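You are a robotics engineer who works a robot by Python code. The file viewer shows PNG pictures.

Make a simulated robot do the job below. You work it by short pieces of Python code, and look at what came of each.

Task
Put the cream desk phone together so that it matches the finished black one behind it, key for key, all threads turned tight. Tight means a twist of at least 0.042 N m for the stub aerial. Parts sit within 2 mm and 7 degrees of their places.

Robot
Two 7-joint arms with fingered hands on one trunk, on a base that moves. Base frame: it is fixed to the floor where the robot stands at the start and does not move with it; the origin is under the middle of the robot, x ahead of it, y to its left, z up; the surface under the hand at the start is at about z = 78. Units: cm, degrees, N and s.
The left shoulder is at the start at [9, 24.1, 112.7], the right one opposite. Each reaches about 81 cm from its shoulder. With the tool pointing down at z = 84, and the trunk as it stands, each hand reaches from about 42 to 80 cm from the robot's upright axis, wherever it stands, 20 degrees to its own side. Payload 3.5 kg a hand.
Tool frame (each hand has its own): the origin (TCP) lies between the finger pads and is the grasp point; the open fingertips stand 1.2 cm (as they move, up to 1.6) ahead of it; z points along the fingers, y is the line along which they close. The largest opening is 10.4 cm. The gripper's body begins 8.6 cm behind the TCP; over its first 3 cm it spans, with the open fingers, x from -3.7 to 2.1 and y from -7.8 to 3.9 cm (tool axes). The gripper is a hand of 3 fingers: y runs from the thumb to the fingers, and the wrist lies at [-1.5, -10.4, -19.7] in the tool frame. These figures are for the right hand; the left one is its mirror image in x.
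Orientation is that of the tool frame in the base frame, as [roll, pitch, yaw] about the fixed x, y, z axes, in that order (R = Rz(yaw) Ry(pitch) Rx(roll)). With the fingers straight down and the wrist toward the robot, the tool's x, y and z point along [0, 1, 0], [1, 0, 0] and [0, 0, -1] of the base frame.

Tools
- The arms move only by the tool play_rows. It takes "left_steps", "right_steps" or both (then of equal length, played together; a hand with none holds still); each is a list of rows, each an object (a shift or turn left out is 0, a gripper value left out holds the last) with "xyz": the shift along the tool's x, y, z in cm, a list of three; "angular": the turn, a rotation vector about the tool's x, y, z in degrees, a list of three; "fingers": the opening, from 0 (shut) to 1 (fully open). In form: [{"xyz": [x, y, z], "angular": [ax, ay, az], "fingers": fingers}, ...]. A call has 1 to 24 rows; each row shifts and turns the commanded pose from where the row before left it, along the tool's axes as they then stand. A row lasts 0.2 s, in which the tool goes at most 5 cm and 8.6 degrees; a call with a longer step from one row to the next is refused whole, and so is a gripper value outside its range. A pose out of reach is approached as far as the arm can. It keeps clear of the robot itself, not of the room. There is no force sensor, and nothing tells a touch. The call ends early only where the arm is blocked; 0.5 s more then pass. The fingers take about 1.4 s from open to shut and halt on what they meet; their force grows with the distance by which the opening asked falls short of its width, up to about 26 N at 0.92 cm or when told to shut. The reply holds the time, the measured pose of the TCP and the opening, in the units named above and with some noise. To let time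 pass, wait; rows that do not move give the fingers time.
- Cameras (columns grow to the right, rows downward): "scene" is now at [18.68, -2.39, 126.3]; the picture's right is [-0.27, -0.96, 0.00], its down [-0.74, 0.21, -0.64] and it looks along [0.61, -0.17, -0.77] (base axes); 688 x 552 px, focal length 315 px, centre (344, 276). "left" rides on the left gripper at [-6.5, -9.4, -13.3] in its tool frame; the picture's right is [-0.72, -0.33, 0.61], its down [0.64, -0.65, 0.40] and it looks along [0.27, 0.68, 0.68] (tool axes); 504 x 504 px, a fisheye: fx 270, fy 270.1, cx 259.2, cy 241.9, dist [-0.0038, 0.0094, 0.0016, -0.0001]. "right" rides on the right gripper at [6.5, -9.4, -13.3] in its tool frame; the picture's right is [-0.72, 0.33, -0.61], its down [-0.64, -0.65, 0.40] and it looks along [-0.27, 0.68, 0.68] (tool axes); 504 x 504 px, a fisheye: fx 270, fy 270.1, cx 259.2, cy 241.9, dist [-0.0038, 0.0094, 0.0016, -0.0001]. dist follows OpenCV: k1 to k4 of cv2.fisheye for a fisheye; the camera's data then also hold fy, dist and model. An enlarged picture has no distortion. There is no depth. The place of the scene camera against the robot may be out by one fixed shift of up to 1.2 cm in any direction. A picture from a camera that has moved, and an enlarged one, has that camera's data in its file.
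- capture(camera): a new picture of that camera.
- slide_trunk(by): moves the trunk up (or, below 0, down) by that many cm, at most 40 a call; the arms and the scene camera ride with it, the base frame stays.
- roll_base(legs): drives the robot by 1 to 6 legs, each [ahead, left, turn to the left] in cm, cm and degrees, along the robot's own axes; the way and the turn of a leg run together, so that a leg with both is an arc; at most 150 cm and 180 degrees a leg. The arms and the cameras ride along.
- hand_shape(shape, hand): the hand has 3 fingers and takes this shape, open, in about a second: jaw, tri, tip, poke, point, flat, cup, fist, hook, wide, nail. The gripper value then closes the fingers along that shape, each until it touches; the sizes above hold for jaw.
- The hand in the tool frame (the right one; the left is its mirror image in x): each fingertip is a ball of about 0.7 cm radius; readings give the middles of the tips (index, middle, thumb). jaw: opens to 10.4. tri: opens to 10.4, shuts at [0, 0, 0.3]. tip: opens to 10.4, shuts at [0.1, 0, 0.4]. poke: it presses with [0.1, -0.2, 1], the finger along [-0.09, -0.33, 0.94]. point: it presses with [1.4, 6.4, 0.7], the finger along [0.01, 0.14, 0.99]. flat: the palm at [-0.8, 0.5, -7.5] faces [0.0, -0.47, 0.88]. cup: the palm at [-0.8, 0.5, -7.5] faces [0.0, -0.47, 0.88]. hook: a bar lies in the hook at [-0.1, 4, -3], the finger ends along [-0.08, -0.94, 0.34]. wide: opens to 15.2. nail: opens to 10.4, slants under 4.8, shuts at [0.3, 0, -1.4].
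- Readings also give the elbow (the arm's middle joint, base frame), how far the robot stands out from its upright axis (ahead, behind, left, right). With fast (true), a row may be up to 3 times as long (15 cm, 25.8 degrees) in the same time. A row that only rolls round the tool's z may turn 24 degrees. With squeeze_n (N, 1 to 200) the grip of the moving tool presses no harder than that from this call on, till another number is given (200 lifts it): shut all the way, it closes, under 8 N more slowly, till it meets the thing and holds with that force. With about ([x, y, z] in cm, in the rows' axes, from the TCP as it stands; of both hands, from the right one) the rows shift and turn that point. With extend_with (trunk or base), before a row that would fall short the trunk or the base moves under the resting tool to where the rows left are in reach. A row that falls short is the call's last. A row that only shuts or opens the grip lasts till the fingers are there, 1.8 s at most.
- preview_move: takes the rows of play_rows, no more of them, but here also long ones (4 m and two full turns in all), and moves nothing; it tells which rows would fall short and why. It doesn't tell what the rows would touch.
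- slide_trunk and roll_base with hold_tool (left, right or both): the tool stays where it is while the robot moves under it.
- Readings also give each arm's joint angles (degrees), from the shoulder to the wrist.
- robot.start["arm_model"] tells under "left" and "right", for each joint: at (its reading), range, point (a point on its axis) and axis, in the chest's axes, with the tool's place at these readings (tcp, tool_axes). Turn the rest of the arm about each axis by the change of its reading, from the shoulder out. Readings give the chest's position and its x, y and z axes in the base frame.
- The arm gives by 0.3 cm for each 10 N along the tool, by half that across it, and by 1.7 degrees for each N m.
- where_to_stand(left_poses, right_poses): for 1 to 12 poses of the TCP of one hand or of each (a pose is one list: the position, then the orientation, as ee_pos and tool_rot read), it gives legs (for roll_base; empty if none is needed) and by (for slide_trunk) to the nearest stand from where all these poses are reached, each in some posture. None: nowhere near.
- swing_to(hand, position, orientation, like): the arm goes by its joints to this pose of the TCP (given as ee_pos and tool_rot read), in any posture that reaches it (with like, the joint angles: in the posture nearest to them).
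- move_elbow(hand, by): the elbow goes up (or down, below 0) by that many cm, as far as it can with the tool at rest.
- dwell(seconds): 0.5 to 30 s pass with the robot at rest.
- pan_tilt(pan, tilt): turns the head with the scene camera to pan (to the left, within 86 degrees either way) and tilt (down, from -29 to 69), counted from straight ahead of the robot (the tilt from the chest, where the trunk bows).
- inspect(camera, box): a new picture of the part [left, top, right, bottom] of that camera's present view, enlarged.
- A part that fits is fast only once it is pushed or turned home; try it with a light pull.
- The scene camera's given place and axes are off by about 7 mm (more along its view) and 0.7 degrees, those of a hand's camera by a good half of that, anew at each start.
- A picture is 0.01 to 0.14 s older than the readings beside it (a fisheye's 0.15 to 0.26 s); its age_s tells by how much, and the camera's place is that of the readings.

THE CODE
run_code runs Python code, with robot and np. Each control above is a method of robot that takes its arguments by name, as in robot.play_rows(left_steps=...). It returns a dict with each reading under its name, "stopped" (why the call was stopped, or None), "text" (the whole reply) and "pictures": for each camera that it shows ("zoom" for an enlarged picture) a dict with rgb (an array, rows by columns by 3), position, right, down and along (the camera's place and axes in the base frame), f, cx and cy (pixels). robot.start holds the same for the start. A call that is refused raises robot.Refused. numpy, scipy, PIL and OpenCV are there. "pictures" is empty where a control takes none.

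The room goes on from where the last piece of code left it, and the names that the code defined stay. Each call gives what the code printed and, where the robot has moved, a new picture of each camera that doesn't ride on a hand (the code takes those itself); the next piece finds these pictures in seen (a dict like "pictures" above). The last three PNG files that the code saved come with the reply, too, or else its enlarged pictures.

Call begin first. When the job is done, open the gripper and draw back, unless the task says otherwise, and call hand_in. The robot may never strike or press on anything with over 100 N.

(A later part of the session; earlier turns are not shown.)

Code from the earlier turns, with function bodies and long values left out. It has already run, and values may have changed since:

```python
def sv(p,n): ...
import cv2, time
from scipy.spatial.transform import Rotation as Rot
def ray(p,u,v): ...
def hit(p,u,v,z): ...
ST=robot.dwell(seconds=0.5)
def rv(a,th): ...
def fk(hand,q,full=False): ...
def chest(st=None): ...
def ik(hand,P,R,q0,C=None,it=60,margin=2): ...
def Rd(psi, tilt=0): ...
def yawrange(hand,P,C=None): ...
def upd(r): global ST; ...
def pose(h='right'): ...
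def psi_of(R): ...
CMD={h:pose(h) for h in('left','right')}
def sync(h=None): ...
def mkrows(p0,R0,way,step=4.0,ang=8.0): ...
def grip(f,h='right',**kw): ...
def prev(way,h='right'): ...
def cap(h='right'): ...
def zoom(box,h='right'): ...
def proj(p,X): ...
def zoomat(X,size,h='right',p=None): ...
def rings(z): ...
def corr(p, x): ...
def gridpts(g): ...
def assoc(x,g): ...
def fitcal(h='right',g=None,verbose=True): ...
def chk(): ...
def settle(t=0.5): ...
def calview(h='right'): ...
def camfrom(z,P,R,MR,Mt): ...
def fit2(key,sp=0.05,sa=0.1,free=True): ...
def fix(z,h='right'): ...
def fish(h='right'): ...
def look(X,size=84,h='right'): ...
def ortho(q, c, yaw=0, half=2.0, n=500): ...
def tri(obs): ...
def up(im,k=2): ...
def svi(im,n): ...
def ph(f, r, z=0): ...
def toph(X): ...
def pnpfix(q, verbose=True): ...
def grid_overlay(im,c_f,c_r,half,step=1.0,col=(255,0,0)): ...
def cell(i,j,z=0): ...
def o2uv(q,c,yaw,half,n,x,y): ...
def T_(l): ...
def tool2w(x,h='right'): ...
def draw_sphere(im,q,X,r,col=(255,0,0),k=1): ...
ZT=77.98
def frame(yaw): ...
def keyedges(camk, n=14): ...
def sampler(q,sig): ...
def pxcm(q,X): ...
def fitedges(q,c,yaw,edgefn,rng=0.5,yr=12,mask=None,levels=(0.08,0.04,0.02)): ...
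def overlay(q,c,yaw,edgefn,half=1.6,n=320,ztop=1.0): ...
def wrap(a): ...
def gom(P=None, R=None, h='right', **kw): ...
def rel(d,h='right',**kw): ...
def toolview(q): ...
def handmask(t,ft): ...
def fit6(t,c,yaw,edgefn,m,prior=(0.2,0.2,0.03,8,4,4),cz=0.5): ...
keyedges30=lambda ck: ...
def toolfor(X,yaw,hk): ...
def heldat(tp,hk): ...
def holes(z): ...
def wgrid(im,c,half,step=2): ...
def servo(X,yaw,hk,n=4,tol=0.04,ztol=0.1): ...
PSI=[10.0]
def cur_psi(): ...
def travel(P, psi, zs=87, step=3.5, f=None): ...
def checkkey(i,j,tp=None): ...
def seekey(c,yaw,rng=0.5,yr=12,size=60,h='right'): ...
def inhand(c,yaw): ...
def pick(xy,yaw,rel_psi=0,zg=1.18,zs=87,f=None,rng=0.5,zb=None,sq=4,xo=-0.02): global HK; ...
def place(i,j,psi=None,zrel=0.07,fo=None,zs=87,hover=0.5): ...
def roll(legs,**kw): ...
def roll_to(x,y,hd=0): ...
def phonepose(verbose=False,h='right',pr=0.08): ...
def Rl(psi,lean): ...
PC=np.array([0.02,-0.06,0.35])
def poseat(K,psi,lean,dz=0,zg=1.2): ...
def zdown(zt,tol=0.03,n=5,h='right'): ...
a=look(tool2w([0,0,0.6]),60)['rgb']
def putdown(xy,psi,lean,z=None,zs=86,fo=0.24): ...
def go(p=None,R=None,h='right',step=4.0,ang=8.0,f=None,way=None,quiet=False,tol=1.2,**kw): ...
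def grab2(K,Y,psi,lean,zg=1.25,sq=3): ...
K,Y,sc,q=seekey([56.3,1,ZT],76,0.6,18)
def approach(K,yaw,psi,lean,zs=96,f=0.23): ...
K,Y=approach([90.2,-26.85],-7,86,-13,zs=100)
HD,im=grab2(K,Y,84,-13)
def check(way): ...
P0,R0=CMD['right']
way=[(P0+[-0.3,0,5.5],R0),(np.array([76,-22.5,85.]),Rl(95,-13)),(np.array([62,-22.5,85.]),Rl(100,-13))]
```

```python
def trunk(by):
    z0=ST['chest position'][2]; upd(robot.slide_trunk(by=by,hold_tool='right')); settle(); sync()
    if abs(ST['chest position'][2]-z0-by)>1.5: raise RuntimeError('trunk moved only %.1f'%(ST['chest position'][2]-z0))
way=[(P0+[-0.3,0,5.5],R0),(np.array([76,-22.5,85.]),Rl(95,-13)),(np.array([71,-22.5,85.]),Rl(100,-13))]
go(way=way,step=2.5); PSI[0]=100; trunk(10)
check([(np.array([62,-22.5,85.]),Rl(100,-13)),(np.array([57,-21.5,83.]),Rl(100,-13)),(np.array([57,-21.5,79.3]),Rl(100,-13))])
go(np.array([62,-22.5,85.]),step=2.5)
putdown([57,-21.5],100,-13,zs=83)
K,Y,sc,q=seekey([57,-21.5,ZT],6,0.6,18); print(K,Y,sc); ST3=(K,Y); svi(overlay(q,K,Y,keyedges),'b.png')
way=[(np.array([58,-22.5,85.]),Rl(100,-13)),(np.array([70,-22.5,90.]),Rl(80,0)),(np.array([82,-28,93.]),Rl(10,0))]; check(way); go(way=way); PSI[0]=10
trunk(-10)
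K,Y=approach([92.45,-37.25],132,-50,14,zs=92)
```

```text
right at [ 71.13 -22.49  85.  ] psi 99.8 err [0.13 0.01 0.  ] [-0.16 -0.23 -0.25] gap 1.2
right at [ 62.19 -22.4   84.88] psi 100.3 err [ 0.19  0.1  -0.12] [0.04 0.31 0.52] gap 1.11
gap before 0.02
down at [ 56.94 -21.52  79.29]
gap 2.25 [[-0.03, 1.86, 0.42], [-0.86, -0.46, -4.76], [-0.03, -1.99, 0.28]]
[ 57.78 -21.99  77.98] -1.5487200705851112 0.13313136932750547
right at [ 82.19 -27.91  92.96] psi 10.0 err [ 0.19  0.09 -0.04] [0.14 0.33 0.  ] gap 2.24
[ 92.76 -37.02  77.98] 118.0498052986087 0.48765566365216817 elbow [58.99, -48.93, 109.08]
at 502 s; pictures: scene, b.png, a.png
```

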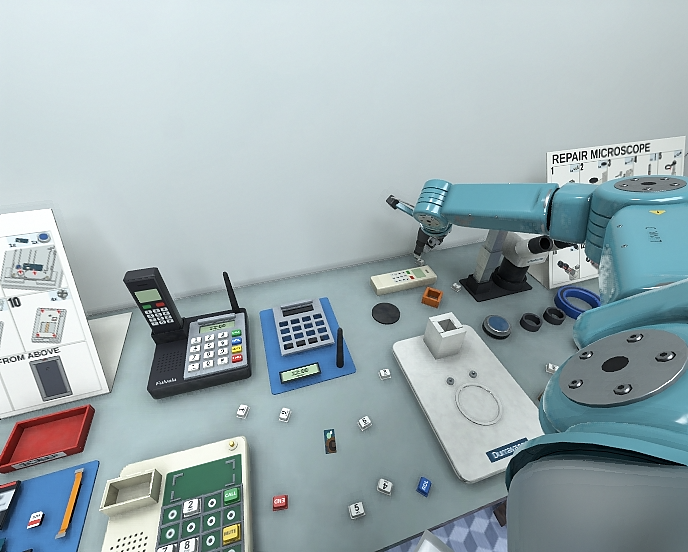

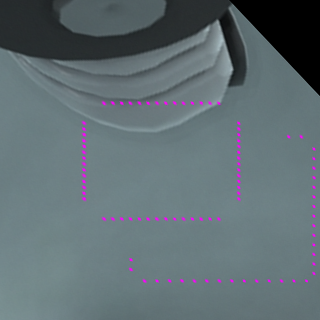

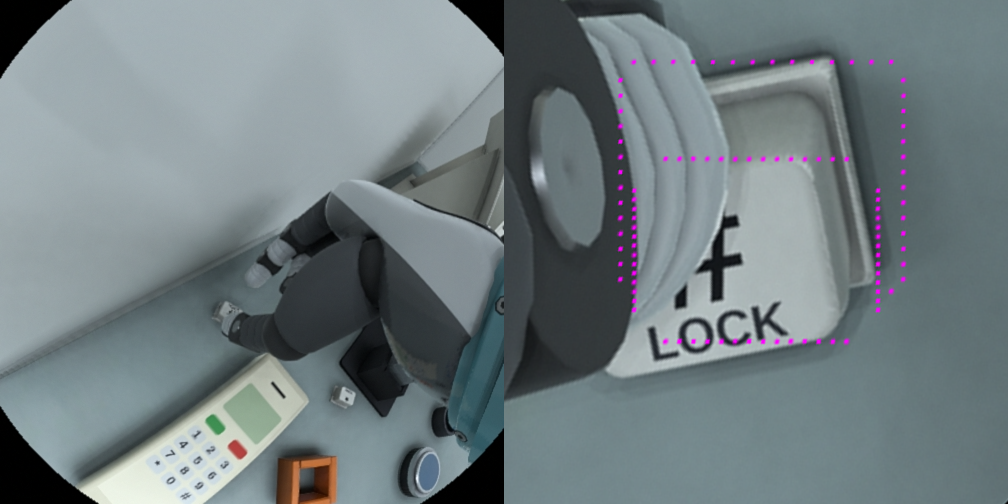

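```python
K=np.array([92.45,-37.25,ZT]); P,R=poseat(K,-50,14,3.0)
go(P+Rd(-50)@[-1.2,0.9,0],R,quiet=True); settle()
K,Y,sc,q=seekey(K,130,0.6,12); print(K,Y,sc); svi(overlay(q,K,Y,keyedges),'b.png')
def seekey(c,yaw,rng=0.5,yr=12,size=60,h='right'):
    c=np.array(c,float); q=look(c+[0,0,0.6],size,h)
    m=handmask(toolview(q),ST['right_fingertips'])
    def mask(uv):
        uv=np.clip(uv.round().astype(int),0,503); return m[uv[:,1],uv[:,0]]
    P,N,W=keyedges(frame(yaw).T@(q['position']-c)); ok=mask(proj(q,c+P@frame(yaw).T))>0
    if ok.mean()<0.3: ok[:]=True
    c_,y_,sc=fitedges(q,c,yaw,lambda ck:(P[ok],N[ok],W[ok]),rng,yr); return c_,y_,sc,q
K,Y,sc,q=seekey(K,Y,0.3,6); print(K,Y,sc)
sv(look([61,-22,79],92,'scene'),'a.png')
```

```text
[ 92.65 -37.18  77.98] 129.1273735030161 0.7137460723980188
[ 92.65 -37.19  77.98] 129.13320107326274 0.7154373558175057
at 503 s; pictures: scene, b.png, a.png
```

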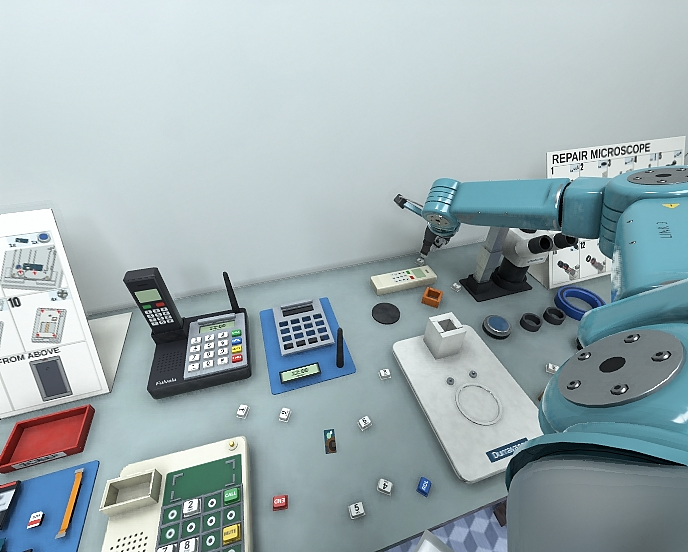

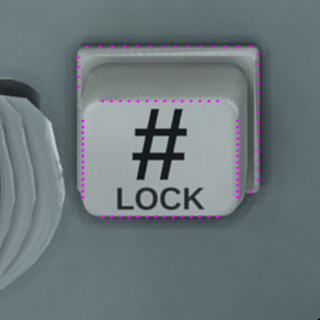

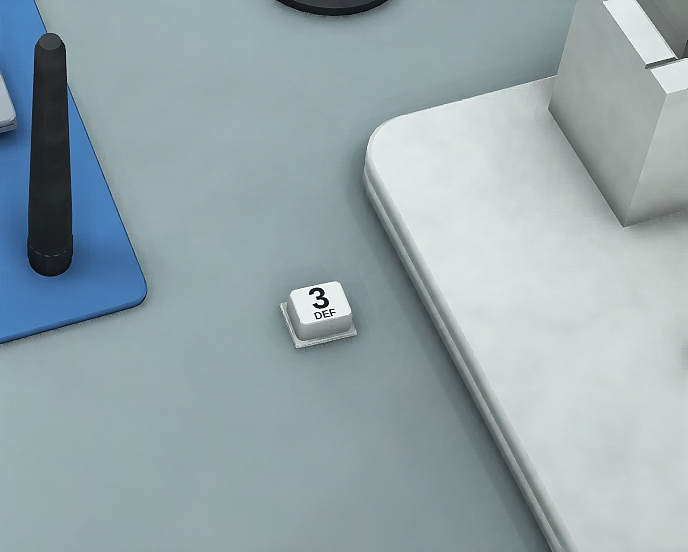

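```python
go(*poseat(K,-51,14,2.4),f=0.19,quiet=True); settle()
HD,im=grab2(K,Y,-51,14,sq=1.5)
ims=[]
for k in range(3):
    P0,R0=CMD['right']; d=np.array([0.21,-0.98,0])*1.5
    go(way=[(P0+d,R0),(P0-d,R0)]*4+[(P0,R0)],step=1.5,quiet=True); settle(); print(ST['t'],ST['right_finger_gap'],ST['right_fingertips'])
    ims.append(cv2.resize(look(tool2w([0,0,0.6]),60)['rgb'],(320,320),interpolation=cv2.INTER_AREA))
svi(np.vstack([im,np.hstack(ims)]),'a.png')
```

```text
key from pinch [ 0.01 -0.01  0.01] 0.79 zerr 0.01 cmd 0.09 [[0.03, 1.64, 0.46], [-0.92, -0.46, -4.86], [0.05, -1.79, 0.36]]
gap 0.97 [[0.08, 1.08, 0.44], [-0.93, -0.43, -4.89], [-0.05, -1.28, 0.32]]
gap 0.74 [[0.08, 1.08, 0.44], [-0.91, -0.43, -4.98], [-0.05, -1.28, 0.32]]
gap 0.74 [[0.08, 1.08, 0.44], [-0.91, -0.43, -4.98], [-0.05, -1.28, 0.32]]
521.3 0.74 [[0.08, 1.08, 0.44], [-0.91, -0.43, -4.98], [-0.05, -1.28, 0.32]]
527.5 0.74 [[0.08, 1.08, 0.44], [-0.91, -0.43, -4.98], [-0.05, -1.28, 0.32]]
533.8 0.74 [[0.08, 1.08, 0.44], [-0.91, -0.43, -4.98], [-0.05, -1.28, 0.32]]
at 534 s; pictures: scene, a.png
```

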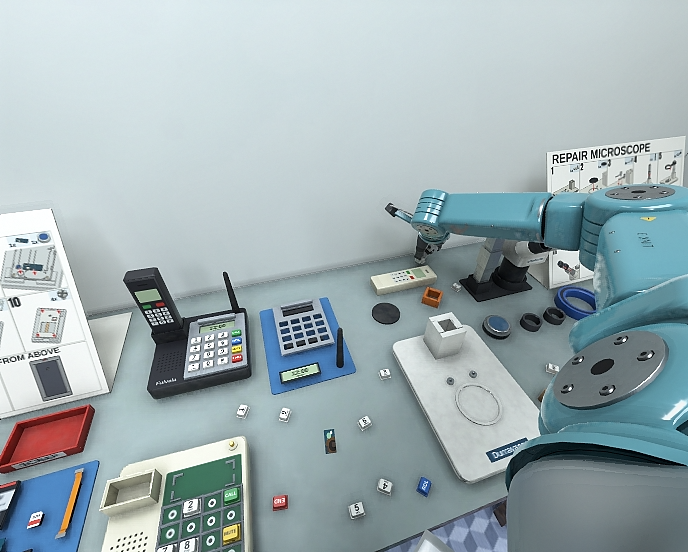

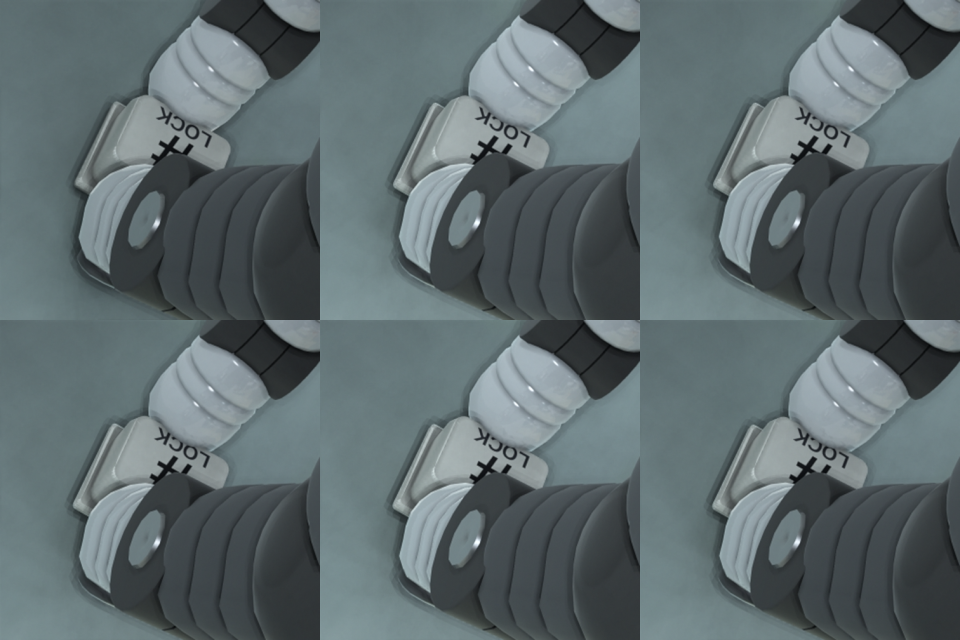

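```python
P0,R0=CMD['right']; PSI[0]=-51
way=[(P0+[-0.3,0,5],R0),(np.array([84,-29,85.]),Rl(-30,14)),(np.array([78,-24.5,85.]),Rl(30,14)),(np.array([73,-22.5,85.]),Rl(90,14))]
check(way); go(way=way,step=2.5); PSI[0]=90; trunk(10); print(ST['right_finger_gap'])
check([(np.array([60,-22,85.]),Rl(90,14)),(np.array([55.5,-19,84.]),Rl(80,14)),(np.array([55.4,-13,83.]),Rl(70,14)),(np.array([55.4,-13,79.3]),Rl(70,14))])
go(way=[(np.array([60,-22,85.]),Rl(90,14)),(np.array([55.5,-19,84.]),Rl(80,14))],step=2.5); PSI[0]=80
putdown([55.4,-13],70,14,zs=83,fo=0.19)
rel(Rd(70)@[-1,0.8,-0.5]); settle()
K,Y,sc,q=seekey([55.4,-13,ZT],250,0.6,18); print(K,Y,sc); STH=(K,Y); svi(overlay(q,K,Y,keyedges),'b.png')
way=[(np.array([55.5,-16,91.]),Rl(70,0)),(np.array([70,-26,93.]),Rl(50,0)),(np.array([78,-35,95.]),Rl(28,-20))]; check(way); go(way=way); PSI[0]=28
trunk(-10)
K,Y=approach([82.45,-43.0],126,28,-20,zs=92)
sv(look([78,-43,88],170,'scene'),'c.png')
```

```text
right at [ 72.99 -22.47  84.87] psi 90.3 err [-0.01  0.03 -0.13] [ 0.  -0.1  0.3] gap 0.02
0.02
right at [ 55.56 -19.02  84.09] psi 79.8 err [ 0.06 -0.02  0.09] [-0.04 -0.2  -0.2 ] gap 0.02
gap before 0.02
right at [ 55.47 -13.02  79.51] psi 70.1 err [ 0.22 -0.18  0.55] [ 0.24 -0.19  0.13] gap 0.02
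down at [ 55.46 -13.02  79.49]
gap 1.96 [[-0.03, 1.62, 0.35], [-0.89, -0.41, -4.66], [0.04, -1.75, 0.35]]
right at [ 56.51 -12.75  82.53] psi 70.2 err [ 0.05 -0.32  0.47] [ 0.18 -0.07  0.15] gap 2.0
[ 56.03 -12.84  77.98] 268.6502584550216 0.21021294118981287
Traceback (most recent call last):
  File "code65", line 9, in <module>
    way=[(np.array([55.5,-16,91.]),Rl(70,0)),(np.array([70,-26,93.]),Rl(50,0)),(np.array([78,-35,95.]),Rl(28,-20))]; check(way); go(way=way); PSI[0]=28
                                                                                                                     ~~~~~^^^^^
  File "code61", line 3, in check
    if 'every row' not in t: raise RuntimeError(t)
                             ^^^^^^^^^^^^^^^^^^^^^
RuntimeError: right hand would fall short: row 1 (row 1: joint 4 at its end (1 is at the shoulder); short by 0.4 cm and 1.0 degrees; another posture of the arm reaches the last pose; with extend_with the robot looks for a place from which the rows are in reach)
right fingertips at the last pose, as now bent (base frame): [[79.7, -34.5, 95.1], [77.4, -34.7, 100.2], [76.6, -36.1, 95.2]]
at 552 s; pictures: scene, b.png
```

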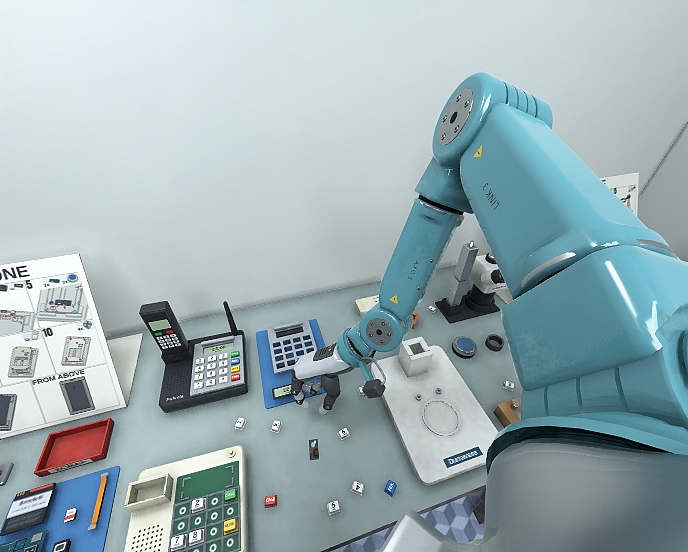

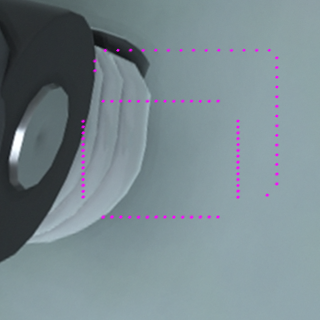

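```python
way=[(np.array([57,-16,87.]),Rl(80,10)),(np.array([62,-22,90.]),Rl(80,0)),(np.array([74,-26,93.]),Rl(50,0)),(np.array([84,-31,98.]),Rl(30,0))]; check(way); go(way=way); PSI[0]=30
trunk(-10)
qa=look([82,-29,79],200)
svi(wgrid(ortho(qa,[82,-30,79],0,14,700),[82,-30],14),'a.png')
sv(look([80,-29,79],150,'scene'),'b.png')
```

```text
right at [ 84.11 -31.19  98.68] psi 30.3 err [ 0.11 -0.19  0.68] [ 0.24 -0.21  0.3 ] gap 2.01
at 558 s; pictures: scene, a.png, b.png
```

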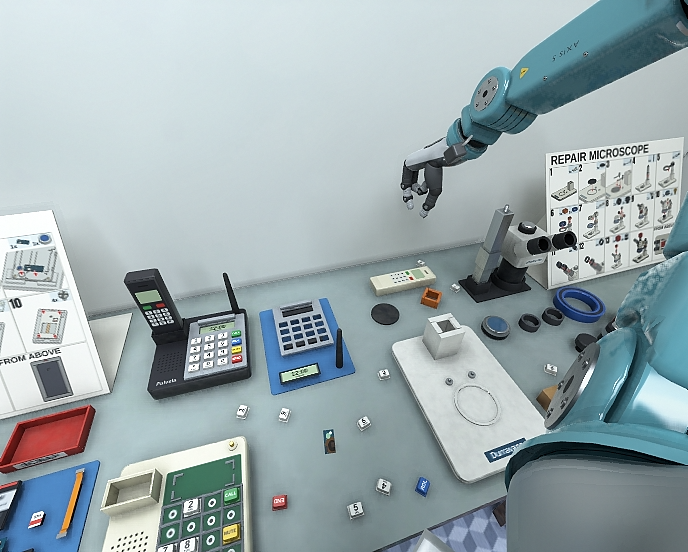

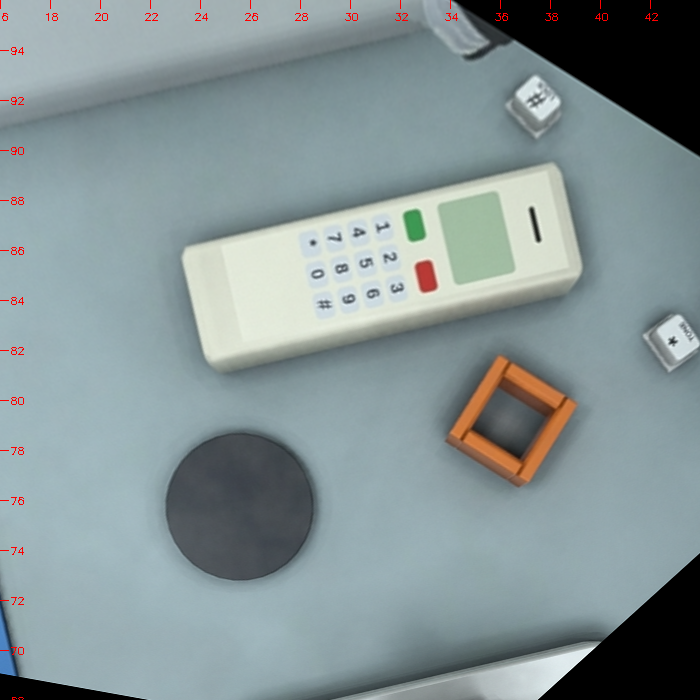

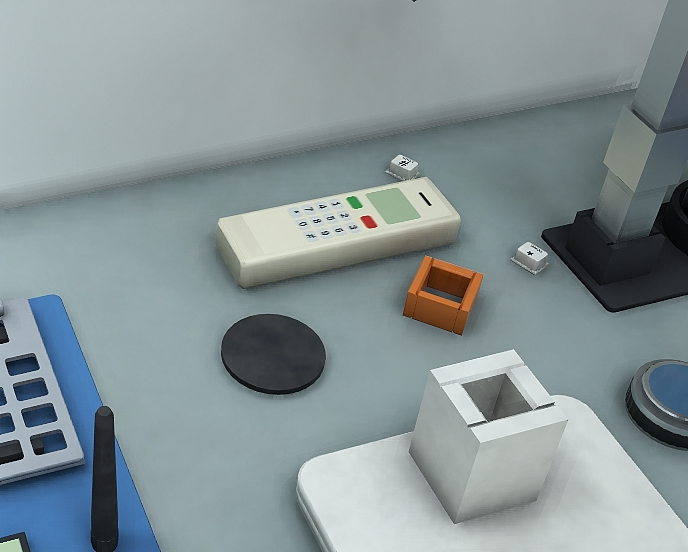

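```python
def glide(p=None,R=None,h='right',v=1.3,w=3.5,hold=None,tol=1.2):
    # straight move, eased in and out, in calls of up to 24 rows
    p0,R0=CMD[h]; p1=p0 if p is None else np.array(p,float); R1=R0 if R is None else R
    wv=Rot.from_matrix(R0.T@R1).as_rotvec(); L=max(np.linalg.norm(p1-p0)/v,np.degrees(np.linalg.norm(wv))/w)*np.pi/2
    ns=max(1,int(np.ceil(L/24))); n=int(np.clip(np.ceil(L/ns),min(6,np.ceil(2+3*L)),24))
    for k in range(ns):
        s=(k+(1-np.cos(np.pi*np.arange(1,n+1)/n))/2)/ns
        go(way=[(p0+(p1-p0)*t,R0@Rot.from_rotvec(wv*t).as_matrix()) for t in s],h=h,step=5,ang=8.6,quiet=True,tol=tol)
        if hold is not None and ST[h+'_finger_gap']<hold: raise RuntimeError('lost it near %s'%pose(h)[0])
def carry(way,hold=0.25,**kw):
    check(way)
    for P,R in way: glide(P,R,hold=hold,**kw); print('  ',pose()[0],ST['right_finger_gap'],ST['right_fingertips'][0],ST['right_fingertips'][2])
    cur_psi()
def approach(K,yaw,psi,lean,zs=96,f=0.23):
    K=np.array([K[0],K[1],ZT]); P,R=poseat(K,psi,lean,2.8); P=P+Rd(psi)@[-1.0,0.8,0]*(lean>5); p0,R0=CMD['right']; a0=cur_psi()
    top=np.r_[P[:2],zs]; n=max(1,int(np.ceil(abs(psi-a0)/50)))
    way=[(p0+(top-p0)*i/n,Rl(a0+(psi-a0)*i/n,lean)) for i in range(1,n+1)]+[(P,R)]
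    check(way+[poseat(K,psi,lean,0)])
    go(way=way,step=2.5,f=f,quiet=True); PSI[0]=psi; settle()
    K,Y,sc,q=seekey(K,yaw,0.6,12); print(K,Y,sc,'elbow',ST['right_elbow'])
    svi(overlay(q,K,Y,keyedges),'a.png')
    if sc<0.5: raise RuntimeError('poor fit')
    return K,Y
K,Y=approach([92.1,-37.5],130,-50,9,zs=92,f=0.19)
go(*poseat(K,Y-180,9,2.4),quiet=True); settle()
HD,im=grab2(K,Y,Y-180,9,sq=3,zg=1.2); svi(im,'b.png')
```

```text
Traceback (most recent call last):
  File "code67", line 24, in <module>
    K,Y=approach([92.1,-37.5],130,-50,9,zs=92,f=0.19)
        ~~~~~~~~^^^^^^^^^^^^^^^^^^^^^^^^^^^^^^^^^^^^^
  File "code67", line 18, in approach
    check(way+[poseat(K,psi,lean,0)])
    ~~~~~^^^^^^^^^^^^^^^^^^^^^^^^^^^^
  File "code61", line 3, in check
    if 'every row' not in t: raise RuntimeError(t)
                             ^^^^^^^^^^^^^^^^^^^^^
RuntimeError: right hand would fall short: row 2, 3 (row 2: joint 2, 7 at its end (1 is at the shoulder); short by 5.4 cm and 35.0 degrees; another posture of the arm reaches the last pose; with extend_with the robot looks for a place from which the rows are in reach)
right fingertips at the last pose, as now bent (base frame): [[93.1, -38.8, 78.7], [90.5, -38.3, 83.6], [90.8, -36.2, 78.8]]
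at 558 s; pictures: scene
```

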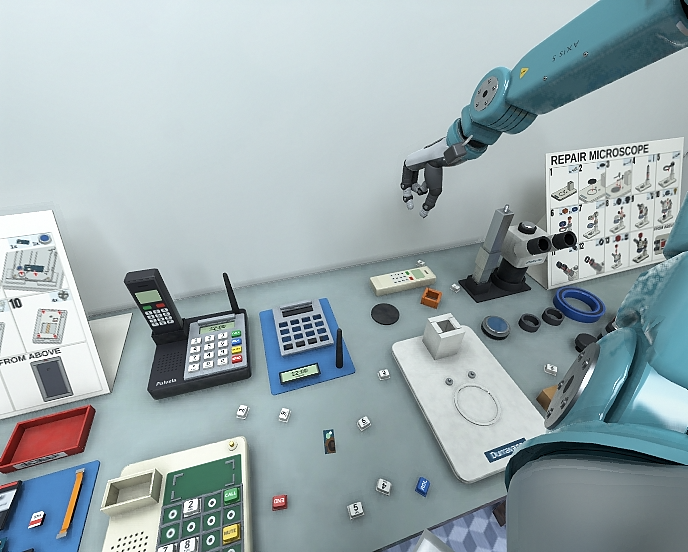

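```python
print(ST['right_joint angles'],ST['right_elbow'],ST['chest position'])
upd(robot.move_elbow(hand='right',by=float(114-ST['right_elbow'][2]))); settle(); print(ST['right_joint angles'],ST['right_elbow'],pose()[0]-CMD['right'][0]); sync()
```

```text
[12.0, 137.5, -41.6, 100.6, -16.1, 19.5, 149.5] [52.69, -43.8, 132.47] [17.32, -13.83, 111.97]
[18.7, 132.8, -40.0, 100.6, -37.5, 23.2, 166.7] [52.01, -46.08, 130.5] [ 0.    0.01 -0.01]
at 559 s; pictures: scene
```

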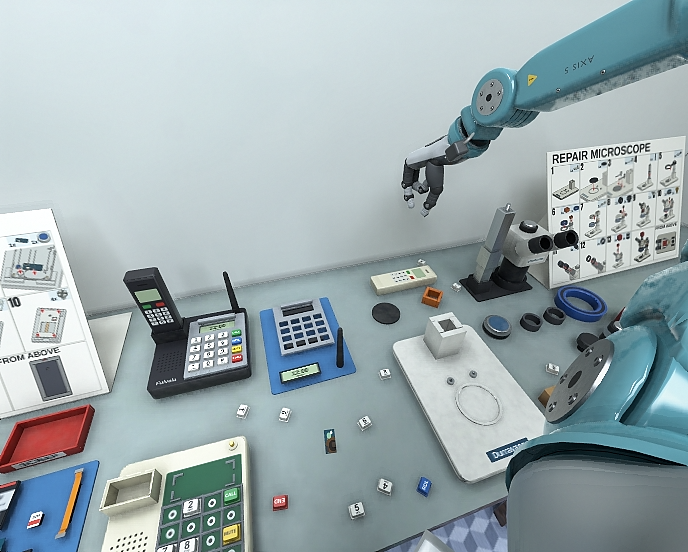

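```python
way=[(np.array([74,-26,106.]),Rd(40))]; check(way); go(way=way)
def rpy(R): return Rot.from_matrix(R).as_euler('xyz',degrees=True).tolist()
def swing(P,R,like,h='right'):
    r=upd(robot.swing_to(hand=h,position=list(map(float,P)),orientation=rpy(R),like=list(map(float,like)))); settle(); sync(h); print(pose(h)[0],ST[h+'_joint angles'],ST[h+'_elbow'])
qn,e=ik('right',[73,-24,106],Rd(40),[120,80,-90,110,70,-90,50]); print(qn,e)
swing([73,-24,106],Rd(40),qn); PSI[0]=40
```

```text
right at [ 74.2  -25.98 106.12] psi 39.7 err [0.2  0.02 0.12] [-0.13  0.15 -0.3 ] gap 2.01
[128.34  99.68 -81.48 120.98  88.16 -88.24  24.77] 0.0
[ 72.92 -23.94 106.1 ] [116.4, 100.0, -70.2, 120.6, 89.7, -86.6, 24.4] [54.88, -52.95, 111.16]
at 564 s; pictures: scene
```

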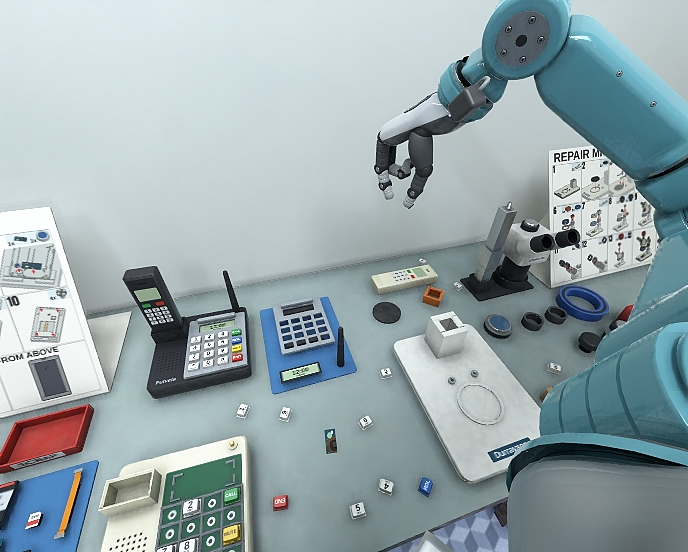

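```python
K,Y=approach([92.1,-37.5],130,-50,9,zs=92,f=0.19)
go(*poseat(K,Y-180,9,2.4),quiet=True); settle()
HD,im=grab2(K,Y,Y-180,9,sq=3,zg=1.2)
ims=[]
for k in range(3):
    glide(CMD['right'][0]+[0,0,1.2],hold=0.25,v=0.8); settle(); print(ST['t'],ST['right_finger_gap'],ST['right_fingertips'])
    ims.append(cv2.resize(look(tool2w([0,0,0.6]),60)['rgb'],(320,320),interpolation=cv2.INTER_AREA))
svi(np.vstack([im,np.hstack(ims)]),'a.png')
```

```text
[ 92.05 -37.44  77.98] 133.33561979351077 0.7699020221023948 elbow [59.37, -48.03, 110.03]
key from pinch [-0.03  0.02  0.01] 0.77 zerr 0.02 cmd 0.1 [[-0.03, 1.62, 0.35], [-0.89, -0.41, -4.66], [0.04, -1.75, 0.35]]
gap 0.7 [[0.18, 1.21, 0.45], [-0.85, -0.37, -5.19], [0.04, -1.09, 0.33]]
gap 0.62 [[0.18, 1.21, 0.45], [-0.92, -0.33, -5.32], [0.0, -1.08, 0.39]]
gap 0.72 [[0.18, 1.21, 0.45], [-0.92, -0.33, -5.32], [0.02, -1.1, 0.35]]
582.8 0.72 [[0.18, 1.21, 0.45], [-0.92, -0.33, -5.32], [0.02, -1.1, 0.35]]
584.6 0.72 [[0.18, 1.21, 0.45], [-0.92, -0.33, -5.32], [0.02, -1.1, 0.35]]
Traceback (most recent call last):
  File "code70", line 6, in <module>
    glide(CMD['right'][0]+[0,0,1.2],hold=0.25,v=0.8); settle(); print(ST['t'],ST['right_finger_gap'],ST['right_fingertips'])
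    ~~~~~^^^^^^^^^^^^^^^^^^^^^^^^^^^^^^^^^^^^^^^^^^^
  File "code67", line 9, in glide
    if hold is not None and ST[h+'_finger_gap']<hold: raise RuntimeError('lost it near %s'%pose(h)[0])
                                                      ^^^^^^^^^^^^^^^^^^^^^^^^^^^^^^^^^^^^^^^^^^^^^^^^
RuntimeError: lost it near [ 91.95 -37.55  83.71]
at 586 s; pictures: scene, a.png
```

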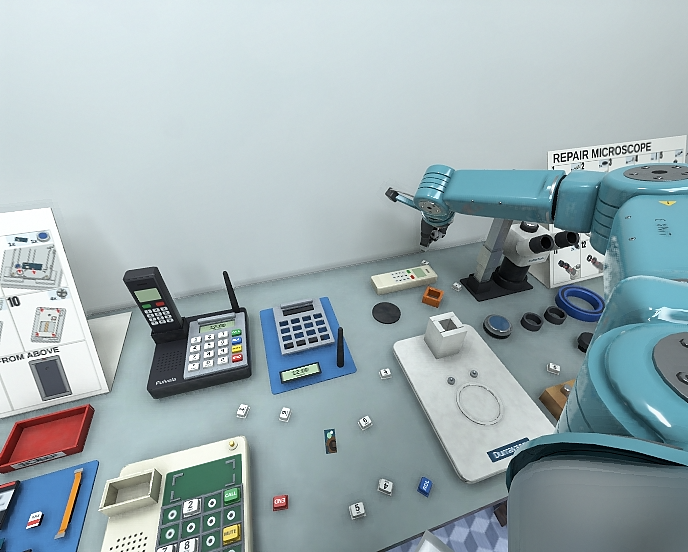

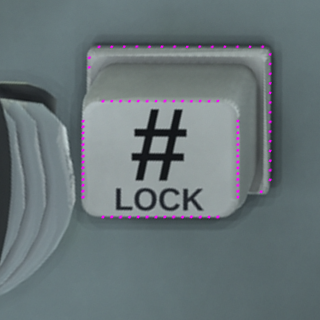

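```python
settle(); print(ST['right_finger_gap'],ST['right_fingertips'])
c_=cv2.resize(look([92,-38,78.6],90)['rgb'],(320,320),interpolation=cv2.INTER_AREA)
svi(np.vstack([im,np.hstack(ims+[c_])]),'a.png')
sv(look([92,-38,80],92,'scene'),'b.png')
```

```text
0.01 [[0.06, 0.57, 0.46], [-0.79, -0.36, -5.34], [0.02, -0.49, 0.3]]
at 587 s; pictures: scene, a.png, b.png
```

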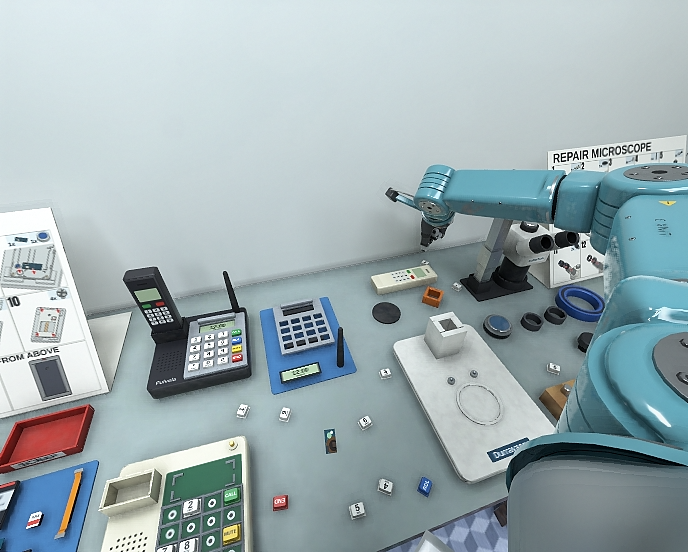

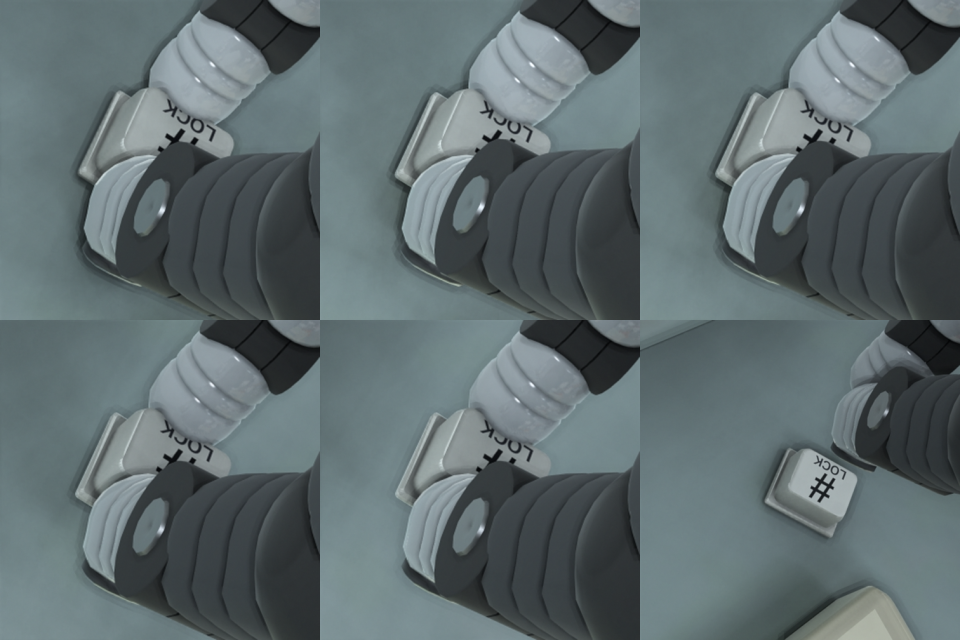

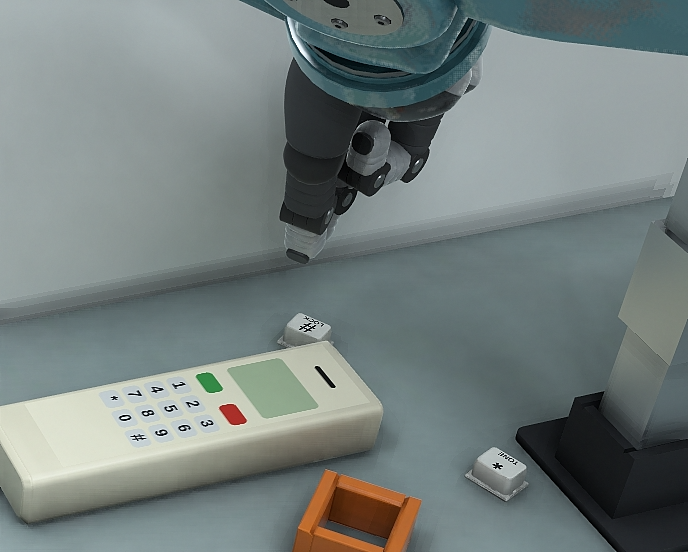

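```python
def touch(zt,press=0.3,h='right',step=0.12,maxd=0.7):
    # go down from just above zt until the tool lags its aim by press more than in free air
    gom(np.r_[pose(h)[0][:2],zt+0.45],None,h=h,step=0.4); settle(); log=[]
    e0=[pose(h)[0][2]-CMD[h][0][2]]
    rel([0,0,-0.2],h=h); settle(); e0.append(pose(h)[0][2]-CMD[h][0][2]); e0=np.mean(e0)
    for i in range(10):
        rel([0,0,-step],h=h); settle(); z=pose(h)[0][2]; lag=z-CMD[h][0][2]-e0; log.append((round(z-zt,2),round(lag,2)))
        if lag>press or CMD[h][0][2]+e0<zt-maxd: break
    print('touch',log)
    return lag
def snap(): return cv2.resize(look(tool2w([0,0,0.6]),60)['rgb'],(320,320),interpolation=cv2.INTER_AREA)
def grab3(K,Y,psi,lean,sq=4,press=0.28):
    gom(*poseat(K,psi,lean,0.8,1.25),step=0.8); settle()
    K,Y,sc,q=seekey(K,Y,0.2,0); Pt,Rt=poseat(K,psi,lean,0,1.25)
    gom(Pt+[0,0,0.5],pose()[1],step=0.8); settle(); touch(Pt[2],press)
    K,Y,sc,q=seekey(K,Y,0.1,0); P,R=pose(); print('key from pinch',R.T@(K+[0,0,0.9]-P)-PC,round(sc,2),ST['right_fingertips'])
    grip(0,squeeze_n=sq); settle(1); a=snap()
    rel([0,0,0.3],step=0.15); settle(1); print('gap',ST['right_finger_gap'],ST['right_fingertips']); b=snap()
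    glide(CMD['right'][0]+[0,0,0.8],v=0.8); settle(1); print('gap',ST['right_finger_gap'],ST['right_fingertips'])
    return np.hstack([a,b,snap()])
grip(0.19)
K,Y=approach([91.9,-37.8],135,-46,7,zs=84,f=0.19)
go(*poseat(K,Y-180,7,2.4),quiet=True); settle()
im=grab3(K,Y,Y-180,7)
ims=[]
for k in range(3):
    P0=CMD['right'][0]; glide(P0+[0,0,1.5],hold=0.25,v=0.8); settle(); print(ST['t'],ST['right_finger_gap'],ST['right_fingertips'])
    ims.append(snap()); svi(np.vstack([im,np.hstack((ims*3)[:3])]),'a.png'); glide(P0,hold=0.25,v=0.8)
```

```text
gap 1.73 [[0.1, 1.7, 0.44], [-0.85, -0.33, -4.84], [0.05, -1.81, 0.36]]
[ 91.62 -38.02  77.98] 136.70447843643345 0.5619536713675689 elbow [59.34, -48.56, 110.13]
touch [(np.float64(0.18), np.float64(0.02)), (np.float64(-0.08), np.float64(-0.12)), (np.float64(-0.12), np.float64(-0.04)), (np.float64(-0.14), np.float64(0.06)), (np.float64(-0.11), np.float64(0.21)), (np.float64(-0.14), np.float64(0.3))]
key from pinch [-0.03 -0.07 -0.15] 0.79 [[0.0, 1.58, 0.41], [-0.85, -0.33, -4.84], [-0.01, -1.73, 0.29]]
gap 0.72 [[0.13, 0.99, 0.42], [-0.85, -0.33, -4.84], [0.02, -1.59, 0.37]]
gap 0.49 [[0.23, 0.81, 0.39], [-0.77, -0.23, -5.48], [-0.03, -1.51, 0.42]]
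gap 0.47 [[0.07, 0.91, 0.34], [-0.77, -0.23, -5.48], [-0.04, -1.38, 0.36]]
608.0 0.47 [[0.07, 0.91, 0.34], [-0.77, -0.23, -5.48], [-0.04, -1.38, 0.36]]
611.6 0.47 [[0.07, 0.91, 0.34], [-0.77, -0.23, -5.48], [-0.04, -1.38, 0.36]]
615.2 0.47 [[0.07, 0.91, 0.34], [-0.77, -0.23, -5.48], [-0.04, -1.38, 0.36]]
at 617 s; pictures: scene, a.png
```

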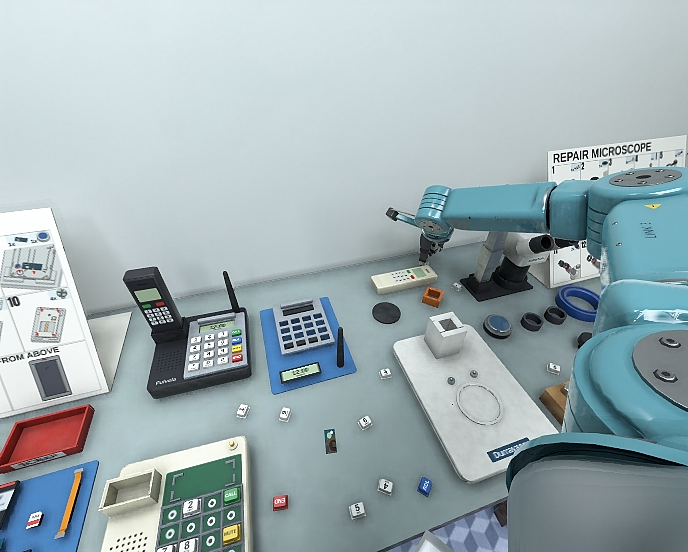

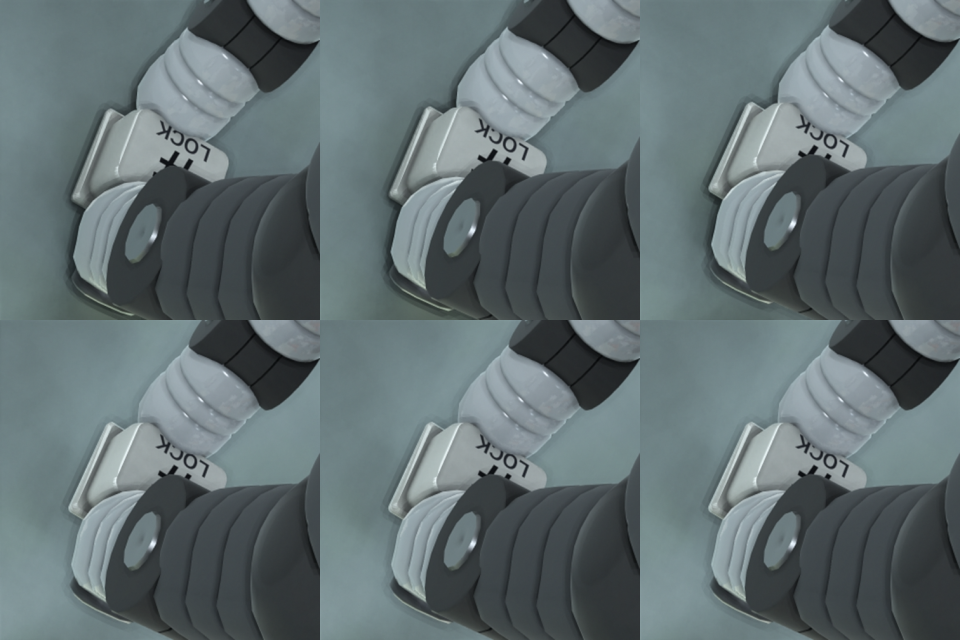

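```python
P0,R0=CMD['right']; PSI[0]=-43
carry([(P0+[0,0,3.6],R0),(np.array([85,-30,84.]),Rl(-30,7)),(np.array([78,-23,83.]),Rl(30,7)),(np.array([68,-20.7,82.]),Rl(70,7))])
def putdown2(xy,psi,lean,fo=0.19,zrel=1.24):
    R=Rl(psi,lean); P=np.r_[xy,ZT+zrel]-np.r_[(R@PC)[:2],0]
    carry([(P+[0,0,1],R)]); settle(); a=snap()
    gom(P,None,step=0.25); settle(); print('down at',pose()[0])
    grip(fo); rel([0,0,2.8],step=0.8); rel(Rd(psi)@[-1,0.8,0]); settle(); return a
a=putdown2([68,-20.7],70,7)
K,Y,sc,q=seekey([68,-20.7,ZT],250,0.6,18); print(K,Y,sc); STH=(K,Y); svi(np.hstack([a,overlay(q,K,Y,keyedges)]),'b.png')
way=[(np.array([69,-21,91.]),Rl(70,0)),(np.array([78,-35,94.]),Rl(28,-20))]; check(way); go(way=way); PSI[0]=28
K,Y=approach([82.45,-43.0],126,28,-20,zs=92,f=0.22)
sv(look([78,-43,88],170,'scene'),'c.png')
```

```text
[ 91.53 -37.99  83.39] 0.47 [0.07, 0.91, 0.34] [-0.04, -1.38, 0.36]
   [ 85.01 -29.94  83.98] 0.47 [0.07, 0.91, 0.34] [-0.04, -1.38, 0.36]
Traceback (most recent call last):
  File "code73", line 2, in <module>
    carry([(P0+[0,0,3.6],R0),(np.array([85,-30,84.]),Rl(-30,7)),(np.array([78,-23,83.]),Rl(30,7)),(np.array([68,-20.7,82.]),Rl(70,7))])
    ~~~~~^^^^^^^^^^^^^^^^^^^^^^^^^^^^^^^^^^^^^^^^^^^^^^^^^^^^^^^^^^^^^^^^^^^^^^^^^^^^^^^^^^^^^^^^^^^^^^^^^^^^^^^^^^^^^^^^^^^^^^^^^^^^^^
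  File "code67", line 12, in carry
    for P,R in way: glide(P,R,hold=hold,**kw); print('  ',pose()[0],ST['right_finger_gap'],ST['right_fingertips'][0],ST['right_fingertips'][2])
                    ~~~~~^^^^^^^^^^^^^^^^^^^^
  File "code67", line 9, in glide
    if hold is not None and ST[h+'_finger_gap']<hold: raise RuntimeError('lost it near %s'%pose(h)[0])
                                                      ^^^^^^^^^^^^^^^^^^^^^^^^^^^^^^^^^^^^^^^^^^^^^^^^
RuntimeError: lost it near [ 78.01 -22.93  82.92]
at 628 s; pictures: scene
```

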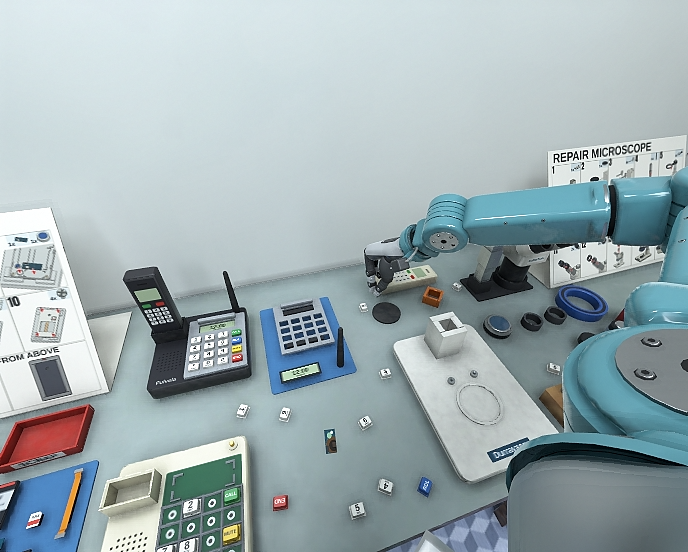

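```python
grip(0.2); go(np.array([81,-22.5,84.]),Rd(20),quiet=True); PSI[0]=20; settle()
q=look([78.5,-20.5,78.6],110); svi(wgrid(ortho(q,[78.5,-20.5,79],0,4,500),[78.5,-20.5],4,1),'a.png')
```

```text
gap 1.84 [[-0.02, 1.71, 0.38], [-0.92, -0.4, -4.74], [-0.07, -1.81, 0.31]]
at 630 s; pictures: scene, a.png
```

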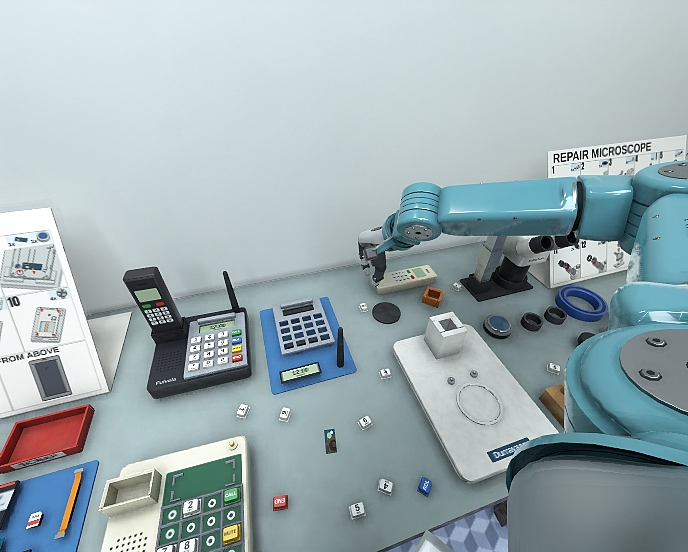

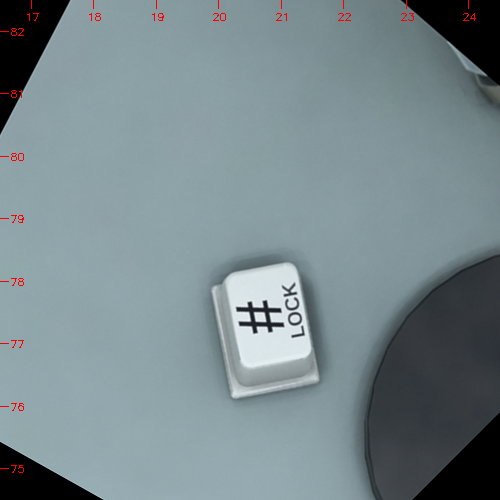

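```python
K,Y=approach([77.45,-20.8],100,10,0,zs=84,f=0.22)
im=grab3(K,Y,Y-90,0,sq=8)
def gray(): 
    return look(tool2w([0,0,0.6]),60)['rgb']
def shift(a,b,box):
    x0,y0,x1,y1=box; T=cv2.cvtColor(a,cv2.COLOR_RGB2GRAY)[y0:y1,x0:x1]; I=cv2.cvtColor(b,cv2.COLOR_RGB2GRAY)
    r=cv2.matchTemplate(I,T,cv2.TM_CCOEFF_NORMED); _,mx,_,loc=cv2.minMaxLoc(r); return loc[0]-x0,loc[1]-y0,round(mx,2)
def stress(n=3,ctr=(73,-20.7)):
    a=gray(); z0=ZT+1.2+0.5; ims=[a]
    for k in range(n):
        for d,ps in [((0,0,0),-20),((-2,0,1.2),40),((0,0,0),40),((2,0,1.2),-20)]:
            try: glide(np.r_[ctr,z0]+d,Rd(ps),hold=0.2,v=2.5,w=6)
            except RuntimeError as ex: print(ex); return ims
            settle(); b=gray(); print(ST['t'],ST['right_finger_gap'],ST['right_fingertips'][0],ST['right_fingertips'][2],shift(a,b,(215,190,290,260)))
        ims.append(b)
    return ims
ims=stress(3)
svi(np.vstack([im,np.hstack([cv2.resize(i,(320,320),interpolation=cv2.INTER_AREA) for i in ([ims[0]]*3+ims[1:])[-3:]])]),'a.png')
```

```text
[ 77.41 -20.72  77.98] 100.81619982943403 0.7330766214143248 elbow [58.48, -49.28, 110.48]
right at [ 77.6  -20.64  79.18] psi 11.1 err [0.09 0.17 0.49] [0.2  0.04 0.08] gap 2.43
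touch [(np.float64(0.09), np.float64(-0.02)), (np.float64(-0.09), np.float64(-0.07)), (np.float64(-0.11), np.float64(0.03)), (np.float64(-0.13), np.float64(0.13)), (np.float64(-0.13), np.float64(0.25)), (np.float64(-0.02), np.float64(0.48))]
key from pinch [-0.12 -0.   -0.02] 0.79 [[-0.01, 1.89, 0.42], [-0.92, -0.4, -4.74], [0.02, -1.94, 0.27]]
gap 0.69 [[0.09, 1.1, 0.52], [-0.92, -0.4, -4.74], [-0.07, -1.79, 0.43]]
gap 1.13 [[0.08, 0.98, 0.34], [-0.9, -0.23, -5.97], [0.05, -1.66, 0.27]]
gap 0.93 [[0.22, 1.08, 0.41], [-0.9, -0.23, -5.97], [0.0, -1.48, 0.34]]
651.2 0.93 [0.22, 1.08, 0.41] [0.0, -1.48, 0.34] (0, 0, 0.98)
655.1 1.01 [0.09, 1.08, 0.45] [0.0, -1.48, 0.34] (1, 8, 0.96)
657.1 1.01 [0.09, 1.08, 0.45] [0.0, -1.48, 0.34] (1, 8, 0.96)
661.2 1.0 [0.04, 1.07, 0.41] [-0.28, -1.51, 0.29] (3, 14, 0.97)
663.3 0.95 [0.04, 1.07, 0.41] [-0.04, -1.59, 0.28] (0, 12, 0.97)
667.3 0.96 [0.04, 1.07, 0.41] [-0.04, -1.59, 0.28] (-2, 12, 0.98)
669.3 0.96 [0.04, 1.07, 0.41] [-0.04, -1.59, 0.28] (-2, 12, 0.98)
673.0 0.96 [0.04, 1.07, 0.41] [0.0, -1.5, 0.32] (-5, 11, 0.96)
675.2 0.96 [0.04, 1.07, 0.41] [0.0, -1.5, 0.32] (-5, 11, 0.97)
679.2 0.96 [0.04, 1.07, 0.41] [0.0, -1.5, 0.32] (-5, 12, 0.97)
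681.2 0.96 [0.04, 1.07, 0.41] [0.0, -1.5, 0.32] (-5, 12, 0.96)
685.1 0.96 [0.04, 1.07, 0.41] [0.0, -1.5, 0.32] (-6, 12, 0.97)
at 685 s; pictures: scene, a.png
```

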